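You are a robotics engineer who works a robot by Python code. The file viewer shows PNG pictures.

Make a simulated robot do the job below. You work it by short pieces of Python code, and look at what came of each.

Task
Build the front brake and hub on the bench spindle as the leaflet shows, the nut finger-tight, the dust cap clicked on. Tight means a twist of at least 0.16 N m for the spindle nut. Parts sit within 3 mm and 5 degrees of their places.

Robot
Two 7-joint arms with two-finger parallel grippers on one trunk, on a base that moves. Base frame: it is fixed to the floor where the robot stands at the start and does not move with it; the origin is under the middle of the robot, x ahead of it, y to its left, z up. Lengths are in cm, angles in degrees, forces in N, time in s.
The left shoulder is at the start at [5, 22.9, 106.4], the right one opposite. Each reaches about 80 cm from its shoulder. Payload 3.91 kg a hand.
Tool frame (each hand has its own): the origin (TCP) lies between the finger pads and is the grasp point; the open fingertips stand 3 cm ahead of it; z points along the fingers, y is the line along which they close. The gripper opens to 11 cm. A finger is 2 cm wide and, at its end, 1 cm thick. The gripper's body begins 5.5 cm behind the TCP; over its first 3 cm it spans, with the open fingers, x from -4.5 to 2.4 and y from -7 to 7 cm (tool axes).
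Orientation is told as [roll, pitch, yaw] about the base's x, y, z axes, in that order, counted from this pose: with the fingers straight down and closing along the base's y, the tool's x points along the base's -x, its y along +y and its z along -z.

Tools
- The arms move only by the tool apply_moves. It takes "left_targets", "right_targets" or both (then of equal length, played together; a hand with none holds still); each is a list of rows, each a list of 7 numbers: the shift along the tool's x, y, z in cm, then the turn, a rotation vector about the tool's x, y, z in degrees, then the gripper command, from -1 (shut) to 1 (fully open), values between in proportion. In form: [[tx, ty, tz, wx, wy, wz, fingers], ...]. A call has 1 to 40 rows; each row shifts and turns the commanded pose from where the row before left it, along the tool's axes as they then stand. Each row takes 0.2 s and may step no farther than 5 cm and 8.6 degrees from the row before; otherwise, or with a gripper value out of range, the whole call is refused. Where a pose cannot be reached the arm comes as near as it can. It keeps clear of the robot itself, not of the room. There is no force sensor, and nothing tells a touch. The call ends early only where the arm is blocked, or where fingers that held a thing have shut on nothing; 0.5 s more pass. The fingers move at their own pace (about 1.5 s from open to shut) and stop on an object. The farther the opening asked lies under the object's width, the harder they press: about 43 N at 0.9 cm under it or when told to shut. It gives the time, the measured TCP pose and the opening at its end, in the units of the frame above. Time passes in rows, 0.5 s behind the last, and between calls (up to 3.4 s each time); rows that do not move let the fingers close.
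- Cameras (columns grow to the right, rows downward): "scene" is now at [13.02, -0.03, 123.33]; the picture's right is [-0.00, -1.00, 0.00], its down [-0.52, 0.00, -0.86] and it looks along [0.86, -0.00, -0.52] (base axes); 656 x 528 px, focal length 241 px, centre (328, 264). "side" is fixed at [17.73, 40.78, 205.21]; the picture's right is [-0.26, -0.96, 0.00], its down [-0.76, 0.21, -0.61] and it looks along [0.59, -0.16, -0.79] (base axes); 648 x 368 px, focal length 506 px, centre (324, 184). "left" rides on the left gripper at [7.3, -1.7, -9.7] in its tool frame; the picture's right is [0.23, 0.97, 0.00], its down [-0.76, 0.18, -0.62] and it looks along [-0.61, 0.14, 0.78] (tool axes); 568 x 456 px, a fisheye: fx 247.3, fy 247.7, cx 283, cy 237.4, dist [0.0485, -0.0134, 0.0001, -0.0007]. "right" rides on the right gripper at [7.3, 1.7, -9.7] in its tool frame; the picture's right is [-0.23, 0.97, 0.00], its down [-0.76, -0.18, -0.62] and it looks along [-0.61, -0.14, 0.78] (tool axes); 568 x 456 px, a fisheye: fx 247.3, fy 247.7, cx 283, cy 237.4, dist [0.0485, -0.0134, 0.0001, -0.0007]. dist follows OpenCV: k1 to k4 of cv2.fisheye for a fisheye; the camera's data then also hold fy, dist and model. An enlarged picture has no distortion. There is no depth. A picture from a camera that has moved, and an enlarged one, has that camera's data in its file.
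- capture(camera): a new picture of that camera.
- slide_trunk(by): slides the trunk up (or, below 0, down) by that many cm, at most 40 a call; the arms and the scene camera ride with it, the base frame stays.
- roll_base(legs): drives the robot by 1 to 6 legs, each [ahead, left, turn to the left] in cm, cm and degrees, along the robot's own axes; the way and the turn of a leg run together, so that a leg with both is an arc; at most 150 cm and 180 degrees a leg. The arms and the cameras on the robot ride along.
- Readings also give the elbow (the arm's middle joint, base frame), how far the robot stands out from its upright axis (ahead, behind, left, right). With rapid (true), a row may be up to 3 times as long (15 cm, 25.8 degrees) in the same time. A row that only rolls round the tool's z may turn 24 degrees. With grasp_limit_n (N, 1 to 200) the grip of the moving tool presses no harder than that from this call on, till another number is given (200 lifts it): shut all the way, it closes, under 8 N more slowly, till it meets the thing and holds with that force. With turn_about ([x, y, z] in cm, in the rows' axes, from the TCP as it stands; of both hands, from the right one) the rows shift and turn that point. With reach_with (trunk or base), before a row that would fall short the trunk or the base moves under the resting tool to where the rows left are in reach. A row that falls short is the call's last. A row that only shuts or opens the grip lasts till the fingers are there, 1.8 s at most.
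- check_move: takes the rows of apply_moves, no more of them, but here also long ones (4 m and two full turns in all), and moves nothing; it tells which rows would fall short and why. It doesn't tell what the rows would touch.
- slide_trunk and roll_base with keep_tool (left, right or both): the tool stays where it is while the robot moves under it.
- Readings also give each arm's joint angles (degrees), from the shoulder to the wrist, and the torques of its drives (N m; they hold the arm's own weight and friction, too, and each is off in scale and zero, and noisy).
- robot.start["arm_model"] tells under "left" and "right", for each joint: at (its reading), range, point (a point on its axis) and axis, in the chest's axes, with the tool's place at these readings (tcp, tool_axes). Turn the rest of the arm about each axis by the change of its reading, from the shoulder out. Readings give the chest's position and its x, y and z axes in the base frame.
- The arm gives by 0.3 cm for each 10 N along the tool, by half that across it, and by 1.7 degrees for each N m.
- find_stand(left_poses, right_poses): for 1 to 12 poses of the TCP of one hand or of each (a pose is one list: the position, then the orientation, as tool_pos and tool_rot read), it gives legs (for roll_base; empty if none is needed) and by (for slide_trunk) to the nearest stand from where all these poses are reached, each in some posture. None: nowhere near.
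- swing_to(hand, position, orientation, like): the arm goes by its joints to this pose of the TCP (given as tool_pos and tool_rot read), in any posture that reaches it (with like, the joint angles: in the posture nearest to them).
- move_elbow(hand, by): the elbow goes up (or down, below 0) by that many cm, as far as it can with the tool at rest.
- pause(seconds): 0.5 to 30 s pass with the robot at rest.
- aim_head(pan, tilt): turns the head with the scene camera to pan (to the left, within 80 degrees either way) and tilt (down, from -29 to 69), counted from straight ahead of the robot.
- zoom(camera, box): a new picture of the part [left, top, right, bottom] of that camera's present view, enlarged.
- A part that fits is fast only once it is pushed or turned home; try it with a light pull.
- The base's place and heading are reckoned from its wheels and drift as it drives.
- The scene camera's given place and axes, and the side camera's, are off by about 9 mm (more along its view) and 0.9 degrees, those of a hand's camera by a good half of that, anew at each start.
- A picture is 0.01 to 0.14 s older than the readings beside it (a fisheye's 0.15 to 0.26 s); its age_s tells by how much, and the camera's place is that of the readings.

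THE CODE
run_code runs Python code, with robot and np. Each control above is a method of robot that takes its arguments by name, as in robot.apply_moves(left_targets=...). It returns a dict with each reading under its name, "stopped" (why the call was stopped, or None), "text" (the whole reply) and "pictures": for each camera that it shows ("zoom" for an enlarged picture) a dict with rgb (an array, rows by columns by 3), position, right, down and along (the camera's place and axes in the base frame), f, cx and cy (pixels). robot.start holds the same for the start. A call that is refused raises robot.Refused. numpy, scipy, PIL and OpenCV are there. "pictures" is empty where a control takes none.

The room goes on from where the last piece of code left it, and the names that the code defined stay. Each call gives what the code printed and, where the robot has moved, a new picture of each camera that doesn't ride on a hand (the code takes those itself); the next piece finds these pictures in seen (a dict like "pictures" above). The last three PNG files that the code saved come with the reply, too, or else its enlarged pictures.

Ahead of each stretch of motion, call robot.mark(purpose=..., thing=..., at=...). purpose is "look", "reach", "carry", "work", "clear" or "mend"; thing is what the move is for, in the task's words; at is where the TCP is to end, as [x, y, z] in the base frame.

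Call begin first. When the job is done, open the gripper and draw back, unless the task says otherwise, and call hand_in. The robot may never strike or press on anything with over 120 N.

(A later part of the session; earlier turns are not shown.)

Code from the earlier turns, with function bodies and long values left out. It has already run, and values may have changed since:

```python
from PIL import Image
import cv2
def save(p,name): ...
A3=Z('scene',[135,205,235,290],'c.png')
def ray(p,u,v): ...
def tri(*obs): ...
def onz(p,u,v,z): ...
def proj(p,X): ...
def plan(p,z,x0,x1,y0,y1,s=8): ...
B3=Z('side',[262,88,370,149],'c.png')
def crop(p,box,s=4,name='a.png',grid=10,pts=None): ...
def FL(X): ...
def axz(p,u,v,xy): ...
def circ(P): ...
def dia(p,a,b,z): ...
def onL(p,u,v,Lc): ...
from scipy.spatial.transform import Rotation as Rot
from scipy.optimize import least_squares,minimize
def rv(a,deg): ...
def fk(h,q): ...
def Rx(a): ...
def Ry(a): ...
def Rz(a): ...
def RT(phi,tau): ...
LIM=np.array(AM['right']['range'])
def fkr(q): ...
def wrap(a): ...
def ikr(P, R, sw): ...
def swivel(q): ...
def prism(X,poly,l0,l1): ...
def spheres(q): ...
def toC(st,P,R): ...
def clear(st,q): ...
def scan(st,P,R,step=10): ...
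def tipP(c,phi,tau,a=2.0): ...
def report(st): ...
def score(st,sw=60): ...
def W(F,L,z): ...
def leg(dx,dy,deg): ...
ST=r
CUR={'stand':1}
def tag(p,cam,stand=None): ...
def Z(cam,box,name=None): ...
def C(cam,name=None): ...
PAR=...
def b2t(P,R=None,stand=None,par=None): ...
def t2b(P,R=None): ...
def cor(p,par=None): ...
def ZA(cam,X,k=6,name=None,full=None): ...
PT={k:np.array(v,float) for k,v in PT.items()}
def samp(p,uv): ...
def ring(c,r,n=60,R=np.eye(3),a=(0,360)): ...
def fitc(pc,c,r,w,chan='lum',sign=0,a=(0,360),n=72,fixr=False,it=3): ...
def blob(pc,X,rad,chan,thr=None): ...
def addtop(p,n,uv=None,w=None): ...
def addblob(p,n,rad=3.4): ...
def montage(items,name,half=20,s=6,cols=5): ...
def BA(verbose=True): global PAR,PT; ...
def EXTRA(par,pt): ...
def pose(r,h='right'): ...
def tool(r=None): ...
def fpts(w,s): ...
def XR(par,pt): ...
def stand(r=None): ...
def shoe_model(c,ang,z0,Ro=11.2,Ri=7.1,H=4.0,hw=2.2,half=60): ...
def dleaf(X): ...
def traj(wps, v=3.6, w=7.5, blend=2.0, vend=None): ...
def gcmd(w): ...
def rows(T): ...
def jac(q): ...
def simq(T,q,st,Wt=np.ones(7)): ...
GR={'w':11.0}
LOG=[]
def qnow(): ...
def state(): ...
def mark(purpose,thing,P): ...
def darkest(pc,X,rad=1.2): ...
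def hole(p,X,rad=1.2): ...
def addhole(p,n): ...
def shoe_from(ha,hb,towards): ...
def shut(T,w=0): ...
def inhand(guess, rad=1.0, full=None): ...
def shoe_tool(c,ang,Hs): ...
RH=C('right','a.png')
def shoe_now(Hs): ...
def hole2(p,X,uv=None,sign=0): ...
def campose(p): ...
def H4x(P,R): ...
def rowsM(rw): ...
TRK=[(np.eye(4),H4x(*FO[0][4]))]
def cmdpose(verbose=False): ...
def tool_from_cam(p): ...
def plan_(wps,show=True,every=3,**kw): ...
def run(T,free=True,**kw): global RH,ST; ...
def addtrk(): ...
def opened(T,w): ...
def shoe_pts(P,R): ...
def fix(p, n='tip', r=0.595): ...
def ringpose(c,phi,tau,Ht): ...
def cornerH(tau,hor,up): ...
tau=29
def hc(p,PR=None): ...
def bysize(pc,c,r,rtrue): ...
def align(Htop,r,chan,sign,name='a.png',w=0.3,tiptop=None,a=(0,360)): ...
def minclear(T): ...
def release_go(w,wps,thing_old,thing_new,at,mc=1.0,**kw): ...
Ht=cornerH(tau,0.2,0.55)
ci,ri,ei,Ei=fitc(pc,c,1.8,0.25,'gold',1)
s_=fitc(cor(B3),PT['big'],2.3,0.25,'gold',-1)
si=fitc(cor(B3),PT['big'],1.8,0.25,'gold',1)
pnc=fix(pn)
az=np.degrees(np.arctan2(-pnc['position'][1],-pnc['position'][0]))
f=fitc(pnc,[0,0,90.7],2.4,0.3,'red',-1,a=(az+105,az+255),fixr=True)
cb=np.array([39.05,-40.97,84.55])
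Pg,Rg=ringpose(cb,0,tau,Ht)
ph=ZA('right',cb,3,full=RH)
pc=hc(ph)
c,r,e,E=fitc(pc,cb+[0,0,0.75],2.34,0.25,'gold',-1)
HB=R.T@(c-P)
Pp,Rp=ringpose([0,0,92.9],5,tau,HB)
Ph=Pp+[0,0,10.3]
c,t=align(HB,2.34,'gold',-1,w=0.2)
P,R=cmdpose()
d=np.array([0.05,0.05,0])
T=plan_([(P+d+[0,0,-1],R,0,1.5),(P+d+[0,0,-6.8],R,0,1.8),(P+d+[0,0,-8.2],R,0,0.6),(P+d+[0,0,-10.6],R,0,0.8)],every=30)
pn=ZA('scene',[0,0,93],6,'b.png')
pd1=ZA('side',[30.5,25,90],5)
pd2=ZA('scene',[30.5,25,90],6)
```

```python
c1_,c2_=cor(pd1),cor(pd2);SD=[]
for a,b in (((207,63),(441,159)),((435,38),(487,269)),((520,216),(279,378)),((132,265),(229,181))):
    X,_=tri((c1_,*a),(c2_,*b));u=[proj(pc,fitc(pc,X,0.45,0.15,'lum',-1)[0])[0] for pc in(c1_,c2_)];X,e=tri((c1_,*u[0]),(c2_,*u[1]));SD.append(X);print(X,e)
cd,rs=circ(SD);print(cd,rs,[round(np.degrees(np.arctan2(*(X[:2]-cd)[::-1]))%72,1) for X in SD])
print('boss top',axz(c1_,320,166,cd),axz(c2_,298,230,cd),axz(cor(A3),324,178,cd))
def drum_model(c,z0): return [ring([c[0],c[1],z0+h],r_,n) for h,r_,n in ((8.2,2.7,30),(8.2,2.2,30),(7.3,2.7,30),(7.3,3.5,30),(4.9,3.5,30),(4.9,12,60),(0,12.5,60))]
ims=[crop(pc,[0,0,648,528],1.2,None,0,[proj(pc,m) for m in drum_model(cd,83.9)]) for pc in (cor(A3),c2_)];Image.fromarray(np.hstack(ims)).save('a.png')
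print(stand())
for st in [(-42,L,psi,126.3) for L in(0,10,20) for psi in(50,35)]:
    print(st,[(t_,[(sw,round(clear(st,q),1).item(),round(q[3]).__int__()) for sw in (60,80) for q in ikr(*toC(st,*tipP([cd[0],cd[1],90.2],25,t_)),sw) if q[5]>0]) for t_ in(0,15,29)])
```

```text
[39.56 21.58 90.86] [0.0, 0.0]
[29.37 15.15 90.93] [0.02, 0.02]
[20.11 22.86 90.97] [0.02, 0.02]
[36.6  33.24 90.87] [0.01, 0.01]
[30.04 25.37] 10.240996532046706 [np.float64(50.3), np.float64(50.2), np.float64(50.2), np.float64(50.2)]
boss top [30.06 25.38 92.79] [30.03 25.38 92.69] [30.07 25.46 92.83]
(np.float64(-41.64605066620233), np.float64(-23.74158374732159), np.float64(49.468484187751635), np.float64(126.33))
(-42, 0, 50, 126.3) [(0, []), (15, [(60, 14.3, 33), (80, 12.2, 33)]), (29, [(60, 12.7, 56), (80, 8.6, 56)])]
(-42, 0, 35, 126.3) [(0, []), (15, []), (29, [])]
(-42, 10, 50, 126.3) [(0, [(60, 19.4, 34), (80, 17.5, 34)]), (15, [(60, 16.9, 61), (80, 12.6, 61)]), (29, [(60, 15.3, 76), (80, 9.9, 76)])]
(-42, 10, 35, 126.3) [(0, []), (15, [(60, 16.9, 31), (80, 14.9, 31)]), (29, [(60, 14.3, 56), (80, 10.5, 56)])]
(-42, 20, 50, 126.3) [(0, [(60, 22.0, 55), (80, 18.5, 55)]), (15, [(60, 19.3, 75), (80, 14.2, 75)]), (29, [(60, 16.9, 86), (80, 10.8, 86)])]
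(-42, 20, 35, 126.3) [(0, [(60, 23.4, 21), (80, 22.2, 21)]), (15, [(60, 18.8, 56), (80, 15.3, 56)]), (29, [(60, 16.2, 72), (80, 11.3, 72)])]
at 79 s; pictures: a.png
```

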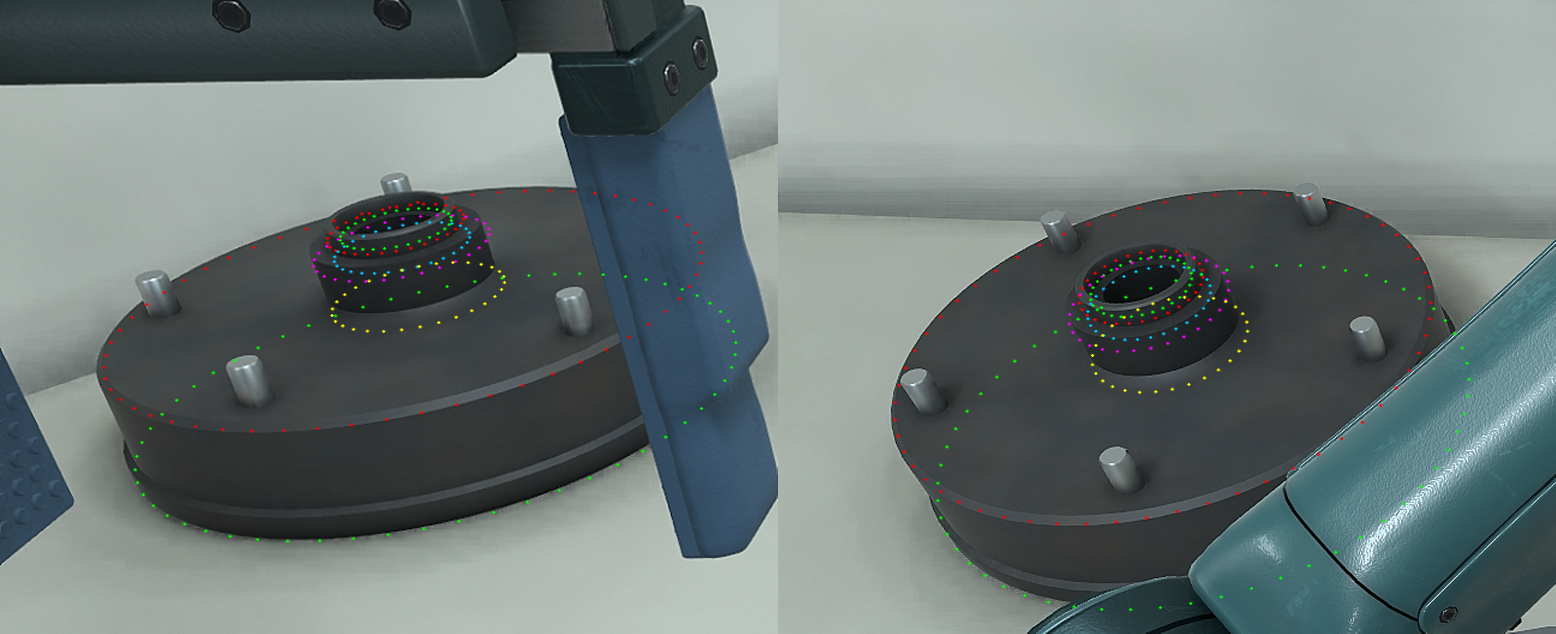

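```python
def sim(wps,q,st,every=4,lab=''):
    P,R,*_=fkr(q);P=Rz(st[2])@P+[st[0],st[1],st[3]];R=Rz(st[2])@R;T=traj([(P,R,0)]+[(a,b,0) for a,b in wps]);S=simq(T,q,st);Q=np.array([s[0] for s in S])
    if every:
        for i in sorted(set(list(range(0,len(T),every))+[len(T)-1])): print('  ',T[i][0],np.round(S[i][0]),'sw %.0f clear %.1f err %.1f'%(swivel(S[i][0]),clear(st,S[i][0]),S[i][1]))
    print(lab,'rows',len(T),'clear %.1f err %.1f'%(min(clear(st,s[0]) for s in S),max(s[1] for s in S)),'margins',np.round(np.minimum(Q-LIM[:,0],LIM[:,1]-Q).min(0)),'end',np.round(Q[-1]));return Q[-1]
HD=cornerH(tau,0.1,3.0);cdr=np.array([cd[0],cd[1],92.72]);Pg,Rg=ringpose(cdr,10,tau,HD);print(Pg)
stA=stand();stB=(-42.6,3,49.5,126.3);P,R=cmdpose()
pre=Pg+[0,0,12]-np.array([stB[0]-stA[0],stB[1]-stA[1],0])
q=sim([(P+[-0.3,0,11],R),(pre,Rg)],qnow(),stA,0,'leave')
q=sim([(Pg,Rg),(Pg+[0,0,8],Rg),(Pg+[-8,0,20],Rg)],q,stB,3,'pick')
Pp,Rp=ringpose([0,0,98.5],31.8,tau,HD)
for L_ in(-14,-19,-24):
    st=(-42.6,L_,49.5,126.3);q2=sim([(Pp+[0,0,14],Rp),(Pp,Rp)],q,st,0,'place %d'%L_)
    Ps,Rs_=ringpose([29.7,-36.5,84.6],0,29,Ht);q3=sim([(Pp+[0,0,7],Rp),(np.array([20,-6,105]),Rs_),(Ps+[0,0,8],Rs_),(Ps,Rs_)],q2,st,0,'   small')
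```

```text
[29.32 25.24 92.84]
leave rows 15 clear 3.6 err 0.0 margins [73. 52. 35. 29. 38. 21. 39.] end [  93.   45. -106.   67. -110.   66.   70.]
   [ 29.31  25.28 104.81] [  93.   45. -106.   67. -110.   66.   70.] sw 77 clear 14.2 err 0.0
   [29.32 25.26 97.97] [  86.   42. -108.   63. -112.   59.   72.] sw 74 clear 12.9 err 0.0
   [29.29 25.24 98.07] [  86.   42. -108.   63. -112.   59.   72.] sw 74 clear 13.0 err 0.0
   [ 25.1   25.24 107.17] [  97.   48. -106.   79. -112.   72.   77.] sw 79 clear 14.4 err 0.0
   [ 21.32  25.24 112.84] [ 104.   49. -104.   88. -110.   81.   80.] sw 81 clear 15.6 err 0.0
pick rows 13 clear 12.6 err 0.0 margins [66. 64. 39. 56. 51. 34. 92.] end [ 104.   49. -104.   88. -110.   81.   80.]
place -14 rows 14 clear 4.8 err 0.0 margins [62. 72. 30.  3. 24. 27. 64.] end [  90.   57. -117.  136. -140.   79.  108.]
   small rows 23 clear 1.2 err 0.0 margins [69. 41. 10.  4. 24. 32. 64.] end [  91.   96. -137.   82. -121.   25.   65.]
place -19 rows 14 clear 5.0 err 0.0 margins [63. 71. 33. 12. 29. 28. 64.] end [  90.   48. -114.  128. -135.   78.  108.]
   small rows 23 clear 1.9 err 0.0 margins [70. 47. 15. 13. 29. 33. 64.] end [  86.   90. -132.   85. -127.   29.   76.]
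place -24 rows 14 clear 5.2 err 0.0 margins [64. 63. 35. 21. 34. 29. 65.] end [  90.   40. -112.  119. -130.   77.  107.]
   small rows 23 clear 2.6 err 0.0 margins [72. 54. 20. 23. 34. 34. 65.] end [  83.   85. -127.   86. -129.   34.   83.]
at 79 s; pictures: none, as the robot has not moved
```

```python
release_go(6.8,[(P+[-0.3,0,11],R,7),(P+[6,0,12],R,8),(pre,Rg,9.6)],'large bearing','brake drum',Pg)
pn=ZA('scene',[0,0,93],6,'c.png');pnc=fix(pn);f=fitc(pnc,[0,0,93.05],2.34,0.2,'gold',-1,fixr=True);ps=ZA('side',[0,0,93]);f2=fitc(cor(ps),[0,0,93.05],2.34,0.2,'gold',-1,fixr=True)
print('bearing top',tri((pnc,*proj(pnc,f[0])[0]),(cor(ps),*proj(cor(ps),f2[0])[0])))
def base_to(F,L,psi):
    global ST,RH
    s=stand();d=Rz(-s[2])@[F-s[0],L-s[1],0]
    ST=robot.roll_base(legs=[leg(d[0],d[1],psi-s[2] if abs(psi-s[2])>0.5 else 0)]);print(ST['stopped'],ST['robot x, y, heading'])
    k=CUR['stand'];PAR['st%d'%(k+1)]=PAR['st%d'%k].copy();CUR['stand']=k+1
    TRK.clear();RH=C('right');addtrk();state();print(stand())
base_to(-42.6,3,49.5)
save(RH,'a.png');pd3=ZA('scene',[30,25,90],5,'b.png')
```

```text
0 [-0.64 -0.08 94.43] [  84.   29. -113.  109. -126.   87.  133.] sw 78 clear 3.3 err 0.0
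14 [ 30.28  -1.5  104.84] [  93.   45. -106.   67. -110.   66.   70.] sw 77 clear 10.5 err 0.0
rows 14 min clear 3.3 max err 0.0
["right joints allow a turn about the tool's z of: [70.0, -320.0]"]
t 79.8 stop None | P [-0.6  -0.25 94.46] phi 4.7 tau 29.2 roll 0.2 grip 6.78 
   q [  84.3   29.2 -112.6  108.6 -126.3   87.1  132.8] sw 78 clear 3.3 chest z 126.3 tq [12.06, -0.6, 6.39, 0.52, -0.75, 0.45, 0.08]
   meas-cmd [-0.01 -0.09  0.  ]
["right joints allow a turn about the tool's z of: [100.0, -240.0]"]
t 83.0 stop None | P [ 30.47  -1.56 104.76] phi 9.7 tau 28.8 roll 0.2 grip 9.55 
   q [  93.    44.3 -104.8   66.6 -110.2   67.    69. ] sw 78 clear 10.2 chest z 126.1 tq [14.25, -0.43, 5.98, -1.0, -0.88, -0.36, 0.09]
   meas-cmd [ 0.11 -0.   -0.08]
  fix scene [0.01 0.03 0.  ] 0.596 0.004
bearing top (array([ 0.  , -0.07, 93.08]), [0.0, 0.0])
None [58.03, -22.99, 99.0]
t 85.3 stop None | P [ 29.66  25.28 104.76] phi 9.5 tau 28.8 roll 0.3 grip 9.55 
   q [  93.    44.5 -104.9   66.7 -110.3   67.    69.1] sw 78 clear 14.0 chest z 126.1 tq [14.05, -0.93, 6.43, -1.12, -0.79, -0.39, 0.04]
(np.float64(-42.37673467286001), np.float64(3.2063493994415353), np.float64(49.34128422209523), np.float64(126.08))
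at 85 s; pictures: scene, side, c.png, a.png, b.png
```

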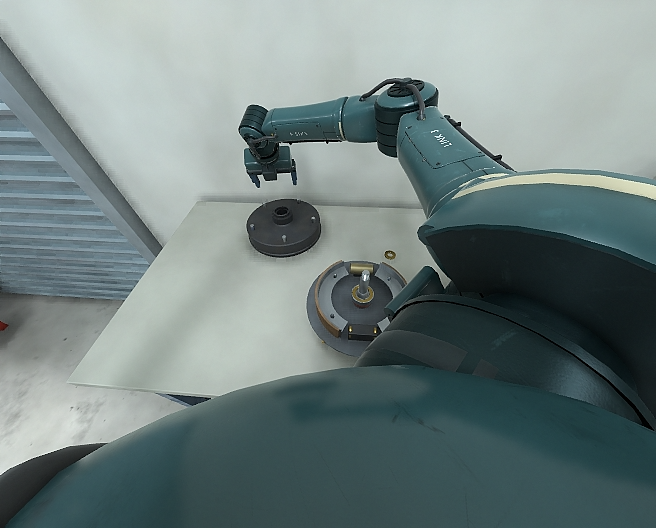

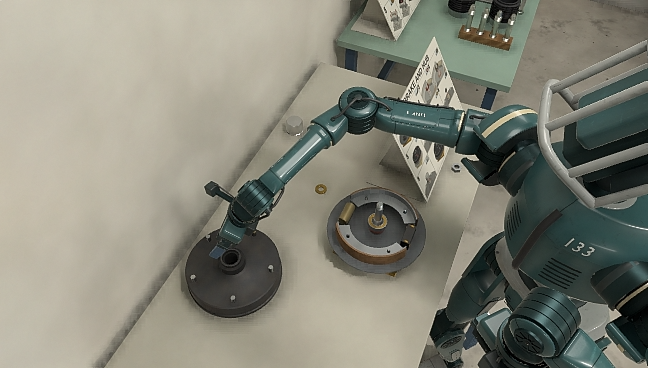

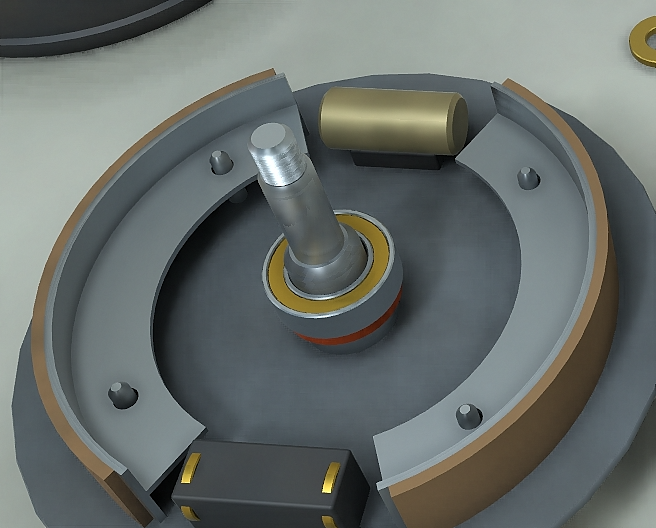

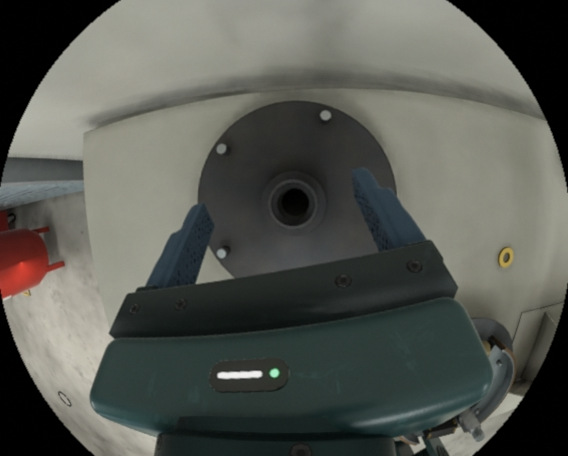

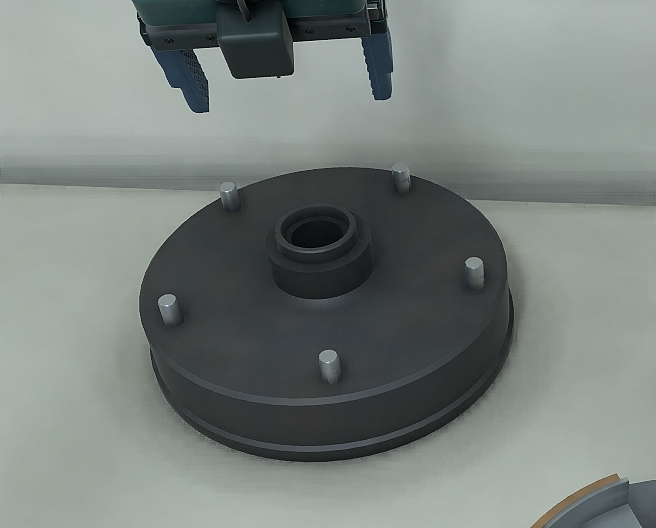

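```python
def brightest(pc,X,rad,r0):
    g=np.linspace(-rad,rad,61);P=np.array([[a,b,0] for a in g for b in g])+X;v=samp(pc,proj(pc,P)).mean(-1).reshape(61,61);v=np.nan_to_num(v,nan=np.nanmean(v))
    s=0.6*r0/(g[1]-g[0]);d=cv2.GaussianBlur(v,(0,0),s)-cv2.GaussianBlur(v,(0,0),2*s);return P[d.argmax()]
def reloc(obs):
    k='st%d'%CUR['stand'];x0=PAR[k].copy()
    def res(x):
        par=dict(PAR);par[k]=x;return np.concatenate([(onz(cor(p,par),*uv,X[2])-X)[:2] for p,uv,X in obs])
    s=least_squares(res,x0);PAR[k]=s.x;print('reloc',s.x-x0,'res',res(s.x))
obs=[];pc=cor(pd3)
for X,uv in zip(SD,((400,168),(474,262),(329,355),(228,187))):
    obs.append((pd3,proj(pc,fitc(pc,onz(pc,*uv,X[2]),0.5,0.15,'lum',-1)[0])[0],X))
pw=ZA('scene',PT['wash']);obs.append((pw,blob(cor(pw),PT['wash'],3,'gold'),PT['wash']))
reloc(obs[1:])
pn=ZA('scene',[0,0,97]);fix(pn)
pc=hc(RH);S3=[]
for uv in((325,115),(221,149),(221,253)):
    X=onz(pc,*uv,90.9);p=hc(ZA('right',X,5,full=RH));f=fitc(p,X,0.5,0.2,'lum',-1);S3.append(f[0]);print(f[:3])
print(circ(S3))
ph=ZA('right',cdr,5,full=RH);pc=hc(ph);im=dict(ph);im['rgb']=np.clip(np.asarray(ph['rgb']).astype(float)*2.6,0,255)
F_=[fitc(pc,[*circ(S3)[0],z],r_,0.15,'lum',0) for z,r_ in((91.9,3.45),(92.75,2.68),(92.75,2.2),(91.9,1.75))]
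for f in F_:print(f[:3])
crop(im,[84,84,484,484],2,'a.png',0,[f[3][::3] for f in F_])
im=dict(pd3);im['rgb']=np.clip(np.asarray(pd3['rgb']).astype(float)*2.6,0,255)
crop(im,[240,180,400,320],5,'b.png',10,[proj(cor(pd3),ring([*cd,z],r_,24)) for z,r_ in((92.77,2.68),(91.9,3.45),(89.6,3.45))]);
```

```text
reloc [-0.04  0.16 -0.2 ] res [ 0.    0.01 -0.03  0.05  0.04  0.05 -0.02 -0.11]
  fix scene [-0.06  0.01  0.  ] 0.6 0.006
(array([39.72, 21.27, 90.9 ]), np.float64(0.5559375227546788), 0.008878845976385441)
(array([36.76, 33.06, 90.9 ]), np.float64(0.5530475730731556), 0.006464440663908333)
(array([24.64, 33.85, 90.9 ]), np.float64(0.546094343306203), 0.00659102086828639)
(array([30.16, 25.13]), np.float64(10.314405803685842))
(array([30.14, 25.12, 91.9 ]), np.float64(3.4040625159468823), 0.0034709401429302567)
(array([30.18, 25.11, 92.75]), np.float64(2.5638569798857223), 0.010365913298572282)
(array([30.13, 25.12, 92.75]), np.float64(2.2306433817316504), 0.002287488519068903)
(array([30.12, 25.13, 91.9 ]), np.float64(1.7095049369536484), 0.0030999781314138275)
at 85 s; pictures: a.png, b.png
```

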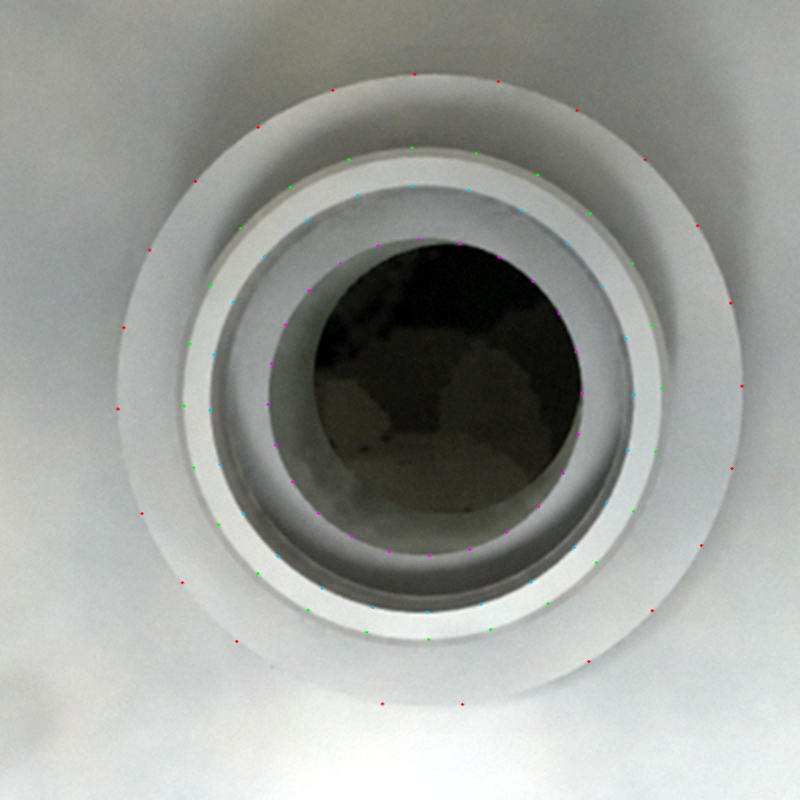

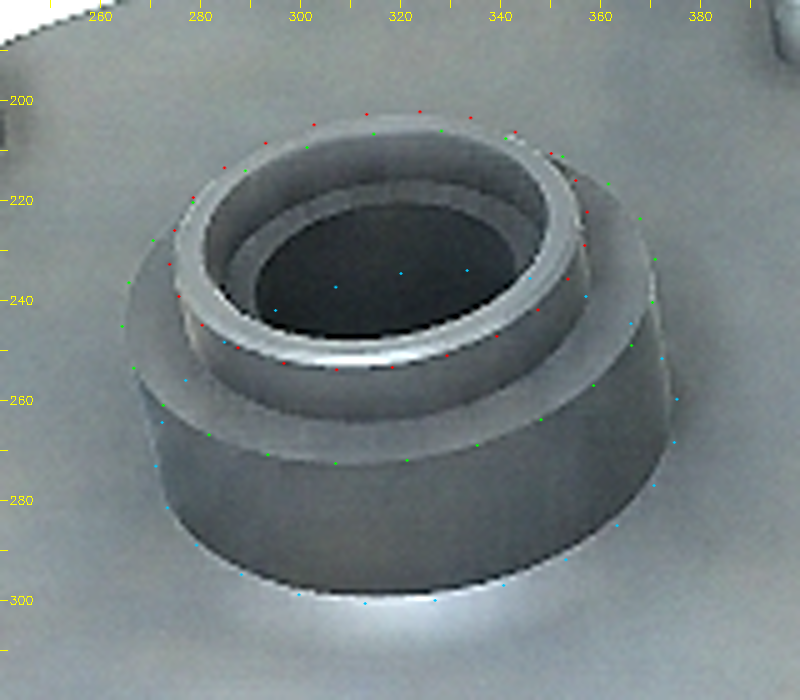

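```python
cdr=np.array([30.14,25.14,92.85]);Pg,Rg=ringpose(cdr,10,tau,HD)
T=shut(plan_([(Pg+[0,0,3],Rg,9.4),(Pg,Rg,8.6,1.3)],every=30));run(T,grasp_limit_n=200)
def boss(PR=None):
    P,R=PR or cmdpose();c0=P+R@HD;ph=ZA('right',c0,3.2,full=RH);pc=hc(ph,PR);f=fitc(pc,c0-[0,0,0.05],2.21,0.22,'lum',1);return R.T@(f[0]-P),round(f[1],3),round(f[2],3),ph
print(boss()[:3]);tq0=np.array(ST['right_joint torques'])
def drum_pose(c0,ang0,k=5):
    ps=cor(ZA('side',c0-[0,0,2],4.4));pn=cor(ZA('scene',c0-[0,0,2],k));O_=[];it=[]
    for pc in (ps,pn):
        for i in range(5):
            X=c0+Rz(ang0+72*i)@[10.24,0,-1.88];uv=proj(pc,X)[0]
            if not(15<uv[0]<pc['rgb'].shape[1]-15 and 12<uv[1]<pc['rgb'].shape[0]-12): continue
            try: c,r,e,E=fitc(pc,brightest(pc,X,1.3,0.55),0.54,0.2,'lum',-1)
            except Exception: continue
            if abs(r-0.54)<0.05 and e<0.025: O_.append((pc,i,proj(pc,c)[0]))
    def res(x):
        R=Rot.from_rotvec(np.radians([x[3],x[4],0])).as_matrix();r=[]
        for pc,i,uv in O_:
            X=x[:3]+R@Rz(x[5]+72*i)@[10.24,0,-1.88];o,d=ray(pc,*uv);v=X-o;r+=list(v-d*(v@d))
        return np.array(r)
    s=least_squares(res,np.r_[c0,0,0,ang0],loss='soft_l1',f_scale=0.05);print('drum',s.x,[(o[0]['cam'],o[1]) for o in O_],'max res %.2f'%np.abs(res(s.x)).max());return s.x,ps,pn
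x,ps,pn=drum_pose(np.array([*cd,92.78]),50.2)
assert 6.3<ST['right_grip_width']<6.9
mark('carry','brake drum',Pp);P,R=cmdpose()
run(plan_([(P+[0,0,3.5],R,0,0.9)],show=False),free=False);print(boss()[:3],np.array(ST['right_joint torques'])-tq0)
Pm,Rm=tool();x,ps,pn=drum_pose(Pm+Rm@HD,50.2);save(pn,'a.png');save(RH,'b.png')
```

```text
0 [ 29.53  25.2  104.74] [  93.   45. -105.   67. -110.   67.   69.] sw 78 clear 13.9 err 0.0
7 [29.42 25.01 92.97] [  81.   40. -107.   59. -114.   54.   73.] sw 73 clear 11.9 err 0.0
rows 7 min clear 11.9 max err 0.0
["right joints allow a turn about the tool's z of: [100.0, -250.0]"]
t 88.1 stop None | P [29.32 25.34 92.92] phi 10.1 tau 29.1 roll 0.1 grip 6.75 
   q [  80.1   39.8 -106.    58.4 -115.1   54.7   73.2] sw 74 clear 12.0 chest z 126.0 tq [14.16, 0.18, 5.49, -1.19, -0.72, -0.12, 0.06]
   meas-cmd [-0.06  0.16 -0.01]
(array([0.61, 0.02, 0.53]), np.float64(2.128), 0.015)
drum [29.99 25.4  92.86  0.09  0.05 50.31] [('side', 0), ('side', 1), ('side', 2), ('side', 4), ('scene', 1), ('scene', 3)] max res 0.02
["right joints allow a turn about the tool's z of: [100.0, -250.0]", 'stopped in row 6 (right hand): the held thing left the tool; the commanded pose is now the measured one']
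t 90.1 stop stopped in row 6 (right hand): the held thing left the tool; the commanded pose is now the measured one | P [29.31 25.32 96.49] phi 9.8 tau 29.1 roll 0.0 grip 1.57 
   q [  83.6   42.1 -105.1   62.5 -114.6   58.7   72.8] sw 76 clear 12.2 chest z 126.1 tq [13.49, -0.48, 5.48, -1.05, -0.82, -0.27, 0.06]
   meas-cmd [ 0. -0.  0.]
(array([0.53, 0.02, 0.49]), np.float64(2.143), 0.036) [-0.67 -0.66 -0.01  0.14 -0.1  -0.15  0.  ]
drum [29.78 25.36 93.3   0.35 -0.31 50.95] [('side', 1), ('side', 2)] max res 0.00
at 90 s; pictures: scene, side, a.png, b.png
```

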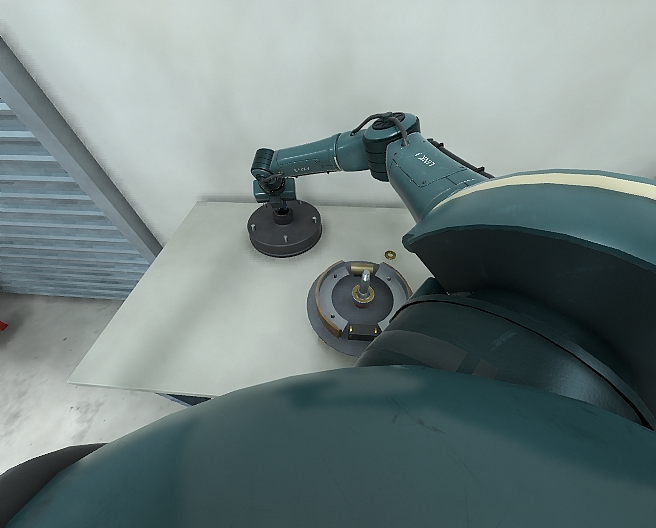

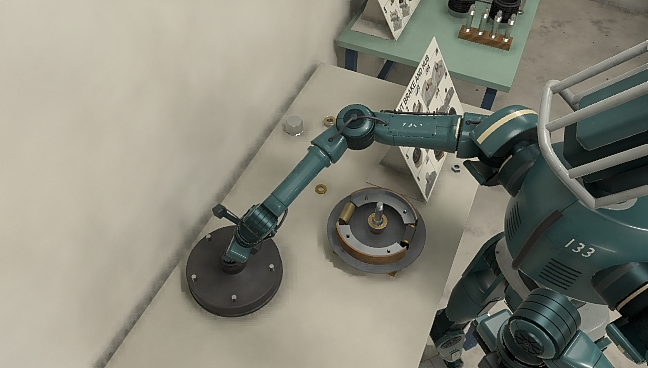

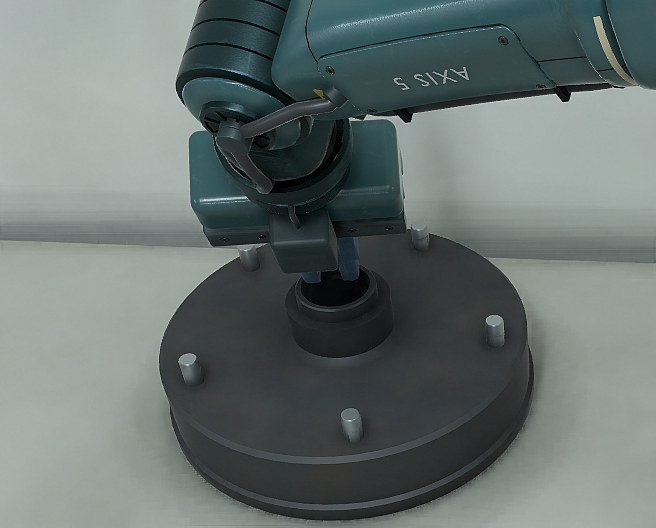

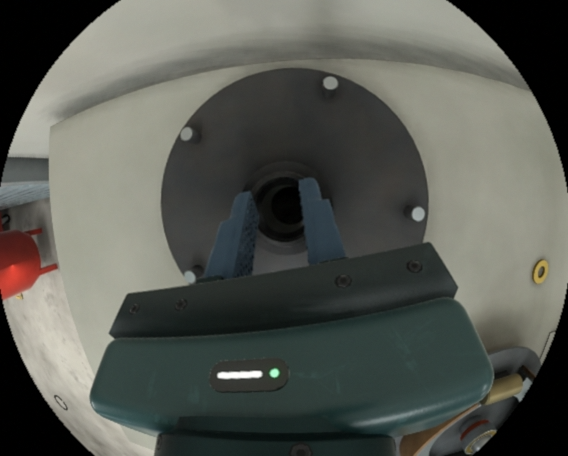

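```python
print(ST['text'])
x,ps,pn=drum_pose(np.array([*cd,92.8]),50.5)
pc=hc(RH);S3=[]
for uv in((330,82),(186,133),(418,214)):
    X=onz(pc,*uv,90.95);p=hc(ZA('right',X,5,full=RH));f=fitc(p,X,0.55,0.2,'lum',-1);S3.append(f[0]);print(f[:3])
print(circ(S3))
for T_,q0_,st_,s in LOG[-2:]: print(np.round(rows(T_),2))
# torque model from the free, empty-handed stops
for i,(T_,q0_,st_,s) in enumerate(LOG): 
    J=jac(s['right_joint angles']);print(i,s['right_grip_width'],np.round(s['right_joint torques'],1),'per 10 N down',np.round(10*J[2],1))
p=Z('right',[200,130,380,280]);im=dict(p);im['rgb']=np.clip(np.asarray(p['rgb']).astype(float)*2.2,0,255);save(im,'a.png')
```

```text
time: 90.1
left_tool_pos: [34.84, 11.59, 130.87]
left_tool_rot: [0.1, 0.0, 98.8]
left_grip_width: 11.01
left_joint angles: [112.7, 41.5, -73.1, 103.5, -63.6, 115.5, -109.2]
left_joint torques: [11.12, -2.65, 5.07, -2.94, 0.15, -0.1, -0.1]
left_elbow: [12.05, -2.56, 136.01]
right_tool_pos: [87.91, 45.68, 96.49]
right_tool_rot: [0.0, 29.1, -121.0]
right_grip_width: 1.57
right_joint angles: [83.6, 42.1, -105.1, 62.5, -114.6, 58.7, 72.8]
right_joint torques: [13.49, -0.48, 5.48, -1.05, -0.82, -0.27, 0.06]
right_elbow: [95.32, 11.92, 122.9]
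right joints allow a turn about the tool's z of: [100.0, -250.0]
trunk travel left (down, up): [-48.0, 2.3]
robot x, y, heading: [57.98, -22.95, 99.0]
stands out: [66.6, 29.5, 48.8, 48.7]
chest position: [57.7, -23.25, 126.06]
chest axes: [[-0.1517, 0.9884, 0.0004], [-0.9884, -0.1517, -0.0002], [-0.0001, -0.0004, 1.0]]
head pan, tilt: [-45.0, 49.9]
stopped in row 6 (right hand): the held thing left the tool; the commanded pose is now the measured one
drum [29.91 25.19 92.85  0.11 -0.02 50.8 ] [('side', 0), ('side', 1), ('side', 2), ('side', 4), ('scene', 1), ('scene', 3)] max res 0.03
(array([39.65, 21.57, 90.95]), np.float64(0.5495946664861897), 0.005691738451888528)
(array([36.57, 33.28, 90.95]), np.float64(0.5456799155207068), 0.006163651940335524)
(array([29.47, 15.06, 90.95]), np.float64(0.5404243210794569), 0.004315856463240619)
(array([30.09, 25.31]), np.float64(10.268483655459493))
[[-0.43  0.01  0.75  0.03  0.02 -0.01  0.74]
 [-1.25  0.04  2.19  0.08  0.05 -0.02  0.73]
 [-1.66  0.05  2.9   0.1   0.07 -0.02  0.71]
 [-1.19  0.03  2.1   0.06  0.04 -0.01  0.68]
 [-0.7   0.01  1.25  0.01  0.01 -0.    0.62]
 [-0.43  0.    0.78  0.    0.    0.    0.58]
 [-0.15  0.    0.27  0.    0.    0.    0.56]
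 [ 0.    0.    0.    0.    0.    0.   -1.  ]]
[[ 0.11 -0.   -0.19  0.    0.    0.   -1.  ]
 [ 0.31 -0.   -0.56 -0.    0.   -0.   -1.  ]
 [ 0.43 -0.   -0.77 -0.    0.   -0.   -1.  ]
 [ 0.43 -0.   -0.77 -0.    0.    0.   -1.  ]
 [ 0.31 -0.   -0.56 -0.    0.   -0.   -1.  ]
 [ 0.11 -0.   -0.19 -0.    0.   -0.   -1.  ]]
0 6.9 [ 1.4 -2.7  7.1  0.2 -0.4 -0.3  0.1] per 10 N down [ 1.6 -1.   3.4  0.4 -0.1 -0.4 -0. ]
1 6.9 [ 1.5 -3.   6.4 -1.  -0.4 -0.1  0.1] per 10 N down [ 1.6 -1.2  3.  -0.4 -0.1 -0.4 -0. ]
2 3.86 [ 3.3 -2.7  4.9 -2.  -0.2 -0.2  0. ] per 10 N down [ 1.6 -0.9  2.2 -1.3 -0.1 -0.4 -0. ]
3 3.86 [11.   0.   7.   0.5 -0.6  0.1  0.1] per 10 N down [ 3.3 -0.   2.6  0.5 -0.3  0.2 -0. ]
4 3.86 [ 9.5 -0.7  5.2  0.2 -0.3 -0.2  0. ] per 10 N down [ 3.3 -0.   2.6  0.7 -0.3  0.2 -0. ]
5 6.0 [ 9.9  0.1  6.   0.8 -0.5  0.2  0.1] per 10 N down [ 3.3 -0.   2.6  0.7 -0.3  0.2 -0. ]
6 6.0 [ 6.9  0.9  6.1 -0.4 -0.2  0.3  0. ] per 10 N down [ 2.6  0.4  2.5  0.3 -0.1  0.3 -0. ]
7 3.88 [ 7.1  0.3  5.6 -0.3 -0.2  0.5  0.1] per 10 N down [ 2.7  0.4  2.2  0.3 -0.1  0.3 -0. ]
8 3.88 [15.5 -0.8  7.6 -0.7  0.2  0.1  0. ] per 10 N down [ 4.7 -0.1  3.   0.   0.3 -0.  -0. ]
9 3.88 [12.4 -0.6  5.6 -0.4 -0.3 -0.8 -0. ] per 10 N down [ 4.7 -0.2  2.9  0.1  0.3 -0.  -0. ]
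10 6.0 [14.8 -0.1  6.4 -0.2 -0.  -0.1  0.1] per 10 N down [ 4.7 -0.2  2.9  0.1  0.3 -0.  -0. ]
11 6.83 [11.3  0.3  6.  -1.1 -0.8  0.   0.1] per 10 N down [ 4.9  0.2  2.8 -0.8 -0.7 -0.1  0. ]
12 4.66 [10.4 -0.   4.6 -1.1 -0.4 -0.2  0.1] per 10 N down [ 4.9  0.3  2.6 -0.9 -0.6 -0.   0. ]
13 4.66 [11.3 -0.6  6.2 -0.4 -0.8  0.4  0. ] per 10 N down [ 3.9  0.1  2.7 -0.3 -0.7  0.6  0. ]
14 4.66 [ 9.1 -1.4  4.5  0.3  0.4 -0.5  0.1] per 10 N down [ 3.9 -0.   2.5  0.  -0.7  0.7  0. ]
15 6.38 [12.3 -0.1  6.3  0.3 -0.7  0.4 -0. ] per 10 N down [ 3.9 -0.   2.5  0.1 -0.6  0.7  0. ]
16 7.16 [ 7.   1.3  5.1 -1.8 -0.6 -0.5  0.1] per 10 N down [ 3.4  0.8  2.6 -1.4 -0.3 -0.6  0. ]
17 5.07 [ 7.4  2.   4.5 -2.4 -0.6 -0.6  0.1] per 10 N down [ 3.4  1.3  2.2 -1.7 -0.3 -0.7  0. ]
18 5.07 [11.8 -0.9  7.  -0.7 -1.   0.4  0. ] per 10 N down [ 4.   0.1  2.7 -0.2 -0.7  0.6  0. ]
19 5.07 [10.2 -1.6  5.6 -0.5 -0.7 -1.   0.1] per 10 N down [ 4.  -0.1  2.6  0.2 -0.7  0.6  0. ]
20 6.78 [12.1 -0.6  6.4  0.5 -0.8  0.4  0.1] per 10 N down [ 4.  -0.1  2.5  0.2 -0.7  0.6  0. ]
21 9.55 [14.2 -0.4  6.  -1.  -0.9 -0.4  0.1] per 10 N down [ 5.9 -0.1  2.9 -0.6 -0.8 -0.3  0. ]
22 6.75 [14.2  0.2  5.5 -1.2 -0.7 -0.1  0.1] per 10 N down [ 5.9  0.3  2.4 -0.7 -0.7 -0.3  0. ]
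23 1.57 [13.5 -0.5  5.5 -1.  -0.8 -0.3  0.1] per 10 N down [ 5.8  0.2  2.6 -0.6 -0.8 -0.3  0. ]
at 90 s; pictures: a.png
```

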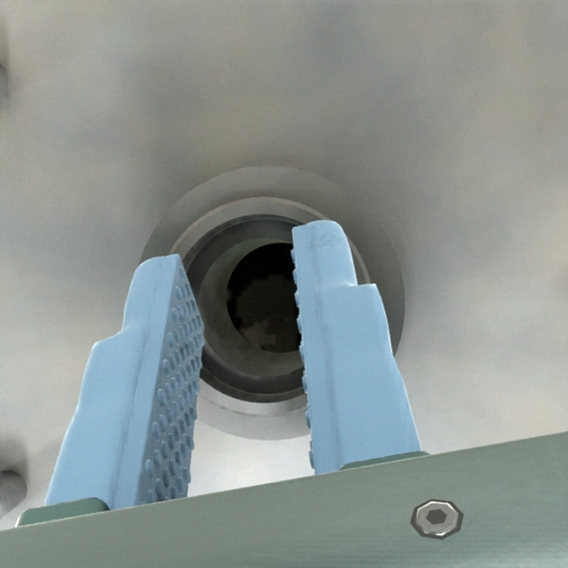

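```python
tau2=16;HD=cornerH(tau2,0.8,3.05);cdr=np.array([30.09,25.31,92.85]);Pg,Rg=ringpose(cdr,15,tau2,HD)
P,R=cmdpose();GR['w']=8.8
T=plan_([(Pg+[0,0,3.6],Rg,8.8),(Pg,Rg,8.6,1.2)],every=3);assert minclear(T)[1]<0.2
T=[T[0]]+shut(T)
mark('mend','brake drum',Pg);run(T,grasp_limit_n=200)
def studs_hand(PR,c0,ang0):
    pc0=hc(RH,PR);out={}
    for i in range(5):
        X=c0+Rz(ang0+72*i)@[10.24,0,-1.88];u,v=proj(pc0,X)[0]
        if not(30<u<540 and 15<v<265): continue
        try:
            p=hc(Z('right',[u-57,max(0,v-45),u+57,max(0,v-45)+90]),PR);f=fitc(p,brightest(p,X,1.2,0.55),0.55,0.2,'lum',-1)
            if abs(f[1]-0.545)<0.06 and f[2]<0.025: out[i]=PR[1].T@(f[0]-p['position'])/np.linalg.norm(f[0]-p['position'])
        except Exception as e: pass
    return out
PRm=tool_from_cam(RH);SH0=studs_hand(PRm,cdr,50.8);print(SH0);tq0=np.array(ST['right_joint torques']);RHg=RH
p=Z('right',[180,100,400,290]);im=dict(p);im['rgb']=np.clip(np.asarray(p['rgb']).astype(float)*2.2,0,255);save(im,'a.png')
P,R=cmdpose();run(plan_([(P+[0,0,1.2],R,0,0.15)],show=False),free=False)
dt=np.array(ST['right_joint torques'])-tq0;J=jac(qnow());print(dt,'load N',dt@J[2]/(J[2]@J[2]))
x,ps,pn=drum_pose(np.array([29.91,25.19,93.0]),50.8);save(pn,'c.png')
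p=Z('right',[180,100,400,290]);im=dict(p);im['rgb']=np.clip(np.asarray(p['rgb']).astype(float)*2.2,0,255);save(im,'b.png')
```

```text
0 [29.37 25.3  96.43] [  84.   42. -105.   62. -115.   58.   73.] sw 76 clear 12.2 err 0.0
3 [29.4  25.15 96.22] [  82.   39. -100.   51.  -99.   63.   52.] sw 78 clear 12.8 err 0.0
6 [29.4  25.13 93.28] [  79.   36. -100.   45.  -97.   61.   48.] sw 78 clear 12.7 err 0.0
7 [29.4  25.13 92.98] [  78.   36. -100.   44.  -97.   60.   48.] sw 78 clear 12.7 err 0.0
rows 7 min clear 12.2 max err 0.0
["right joints allow a turn about the tool's z of: [120.0, -220.0]"]
t 94.2 stop None | P [29.41 25.01 92.79] phi 15.0 tau 15.9 roll 0.2 grip 6.78 
   q [ 78.3  36.  -99.5  44.4 -97.5  60.7  48. ] sw 78 clear 12.7 chest z 126.0 tq [14.46, -0.75, 4.93, -0.26, 0.23, -0.32, 0.09]
   meas-cmd [ 0.03 -0.05 -0.07]
{3: array([-0.6 ,  0.43,  0.67]), 4: array([0.03, 0.26, 0.97])}
["right joints allow a turn about the tool's z of: [120.0, -220.0]"]
t 96.5 stop None | P [29.43 25.01 92.8 ] phi 14.9 tau 15.5 roll 0.2 grip 6.78 
   q [ 78.6  36.6 -99.4  45.4 -97.4  61.2  48.4] sw 78 clear 12.6 chest z 126.1 tq [27.39, 1.59, 10.59, -2.38, -2.36, -1.59, -0.05]
   meas-cmd [-0.02 -0.01 -1.25]
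[12.93  2.34  5.66 -2.12 -2.59 -1.27 -0.14] load N 23.217956552350365
drum [29.91 25.18 92.86  0.06  0.05 50.79] [('side', 0), ('side', 1), ('side', 2), ('side', 4), ('scene', 1), ('scene', 3)] max res 0.02
at 97 s; pictures: scene, side, a.png, c.png, b.png
```

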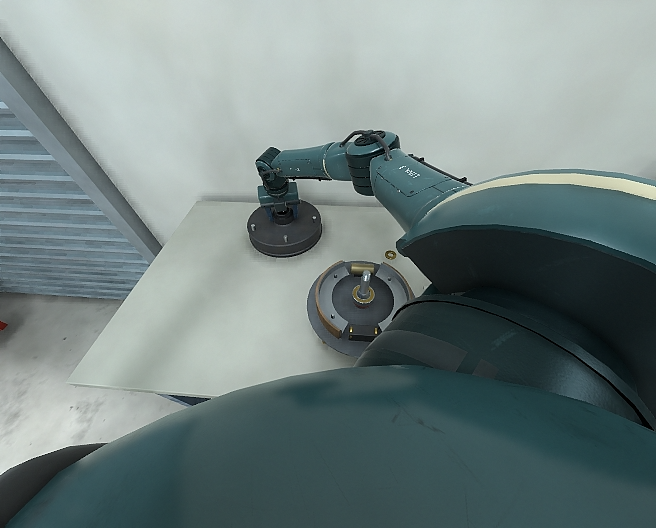

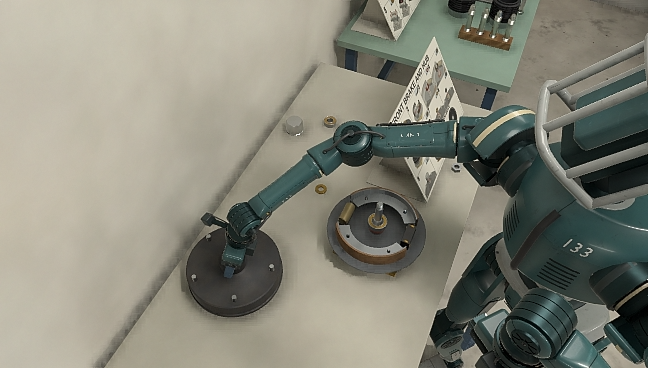

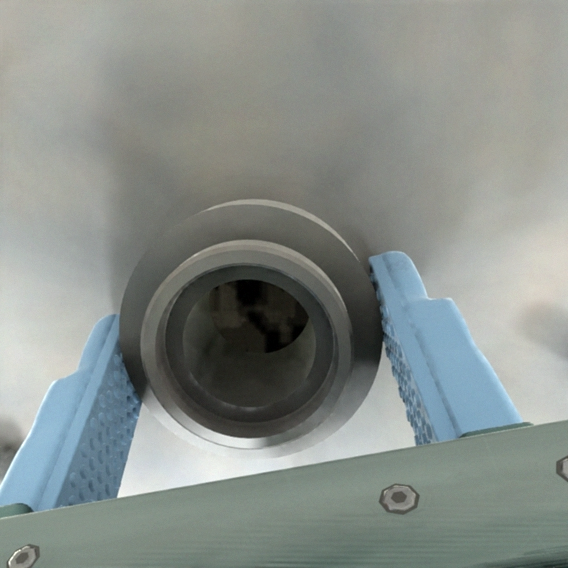

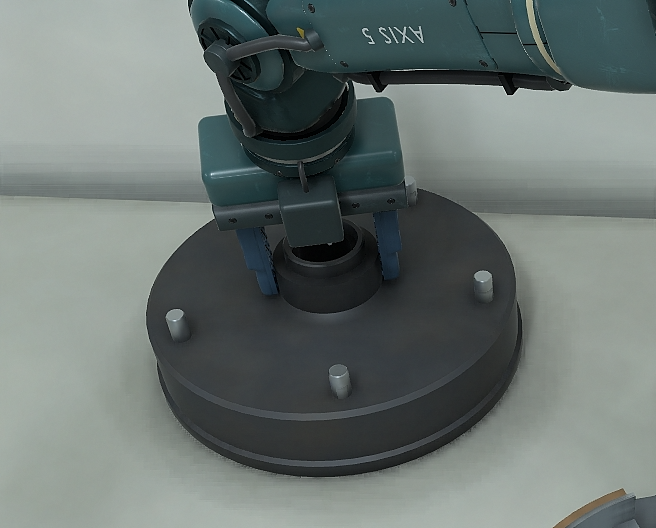

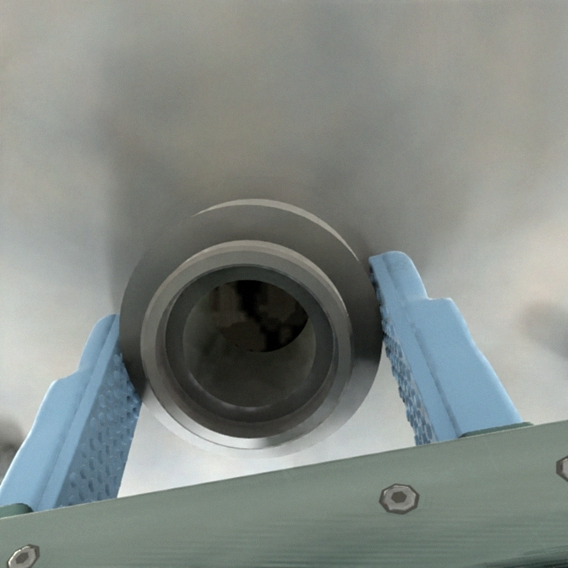

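```python
def slip(name='b.png'):
    p=Z('right',[180,100,400,290]);im=dict(p);im['rgb']=np.clip(np.asarray(p['rgb']).astype(float)*2.2,0,255)
    PR=(np.zeros(3),RT(0,tau2));pc=hc(p,PR);f=fitc(pc,PR[1]@HD,2.23,0.15,'lum',1);crop(im,[0,0,568,568],1,name,0,[f[3][::3]])
    return np.round(bysize(pc,f[0],f[1],2.22)-PR[1]@HD,2),round(f[1],3),round(f[2],3)
def load():
    dt=np.array(ST['right_joint torques'])-tq0;J=jac(qnow());return dt,round(dt@J[2]/(J[2]@J[2]),1)
print(slip('a.png'))
P,R=cmdpose();run(plan_([(P+[0,0,0.8],R,0,0.13)],show=False),free=False)
print(load(),slip())
x,ps,pn=drum_pose(np.array([29.91,25.19,93.0]),50.8);save(pn,'c.png')
```

```text
(array([ 0.07, -0.08,  0.11]), np.float64(2.24), 0.027)
["right joints allow a turn about the tool's z of: [120.0, -220.0]"]
t 98.6 stop None | P [29.34 25.08 93.66] phi 15.1 tau 15.2 roll 0.1 grip 6.78 
   q [ 79.4  37.2 -99.2  46.4 -97.4  62.1  48.3] sw 79 clear 12.6 chest z 126.1 tq [28.6, 2.26, 10.73, -2.26, -2.49, -0.93, 0.11]
   meas-cmd [-0.05  0.01 -1.22]
(array([14.14,  3.01,  5.8 , -2.  , -2.72, -0.61,  0.02]), np.float64(25.0)) (array([ 0.13, -0.13,  0.13]), np.float64(2.243), 0.015)
drum [29.91 25.18 92.88  0.06  0.05 50.78] [('side', 0), ('side', 1), ('side', 2), ('side', 4), ('scene', 1), ('scene', 3)] max res 0.02
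at 99 s; pictures: scene, side, a.png, b.png, c.png
```

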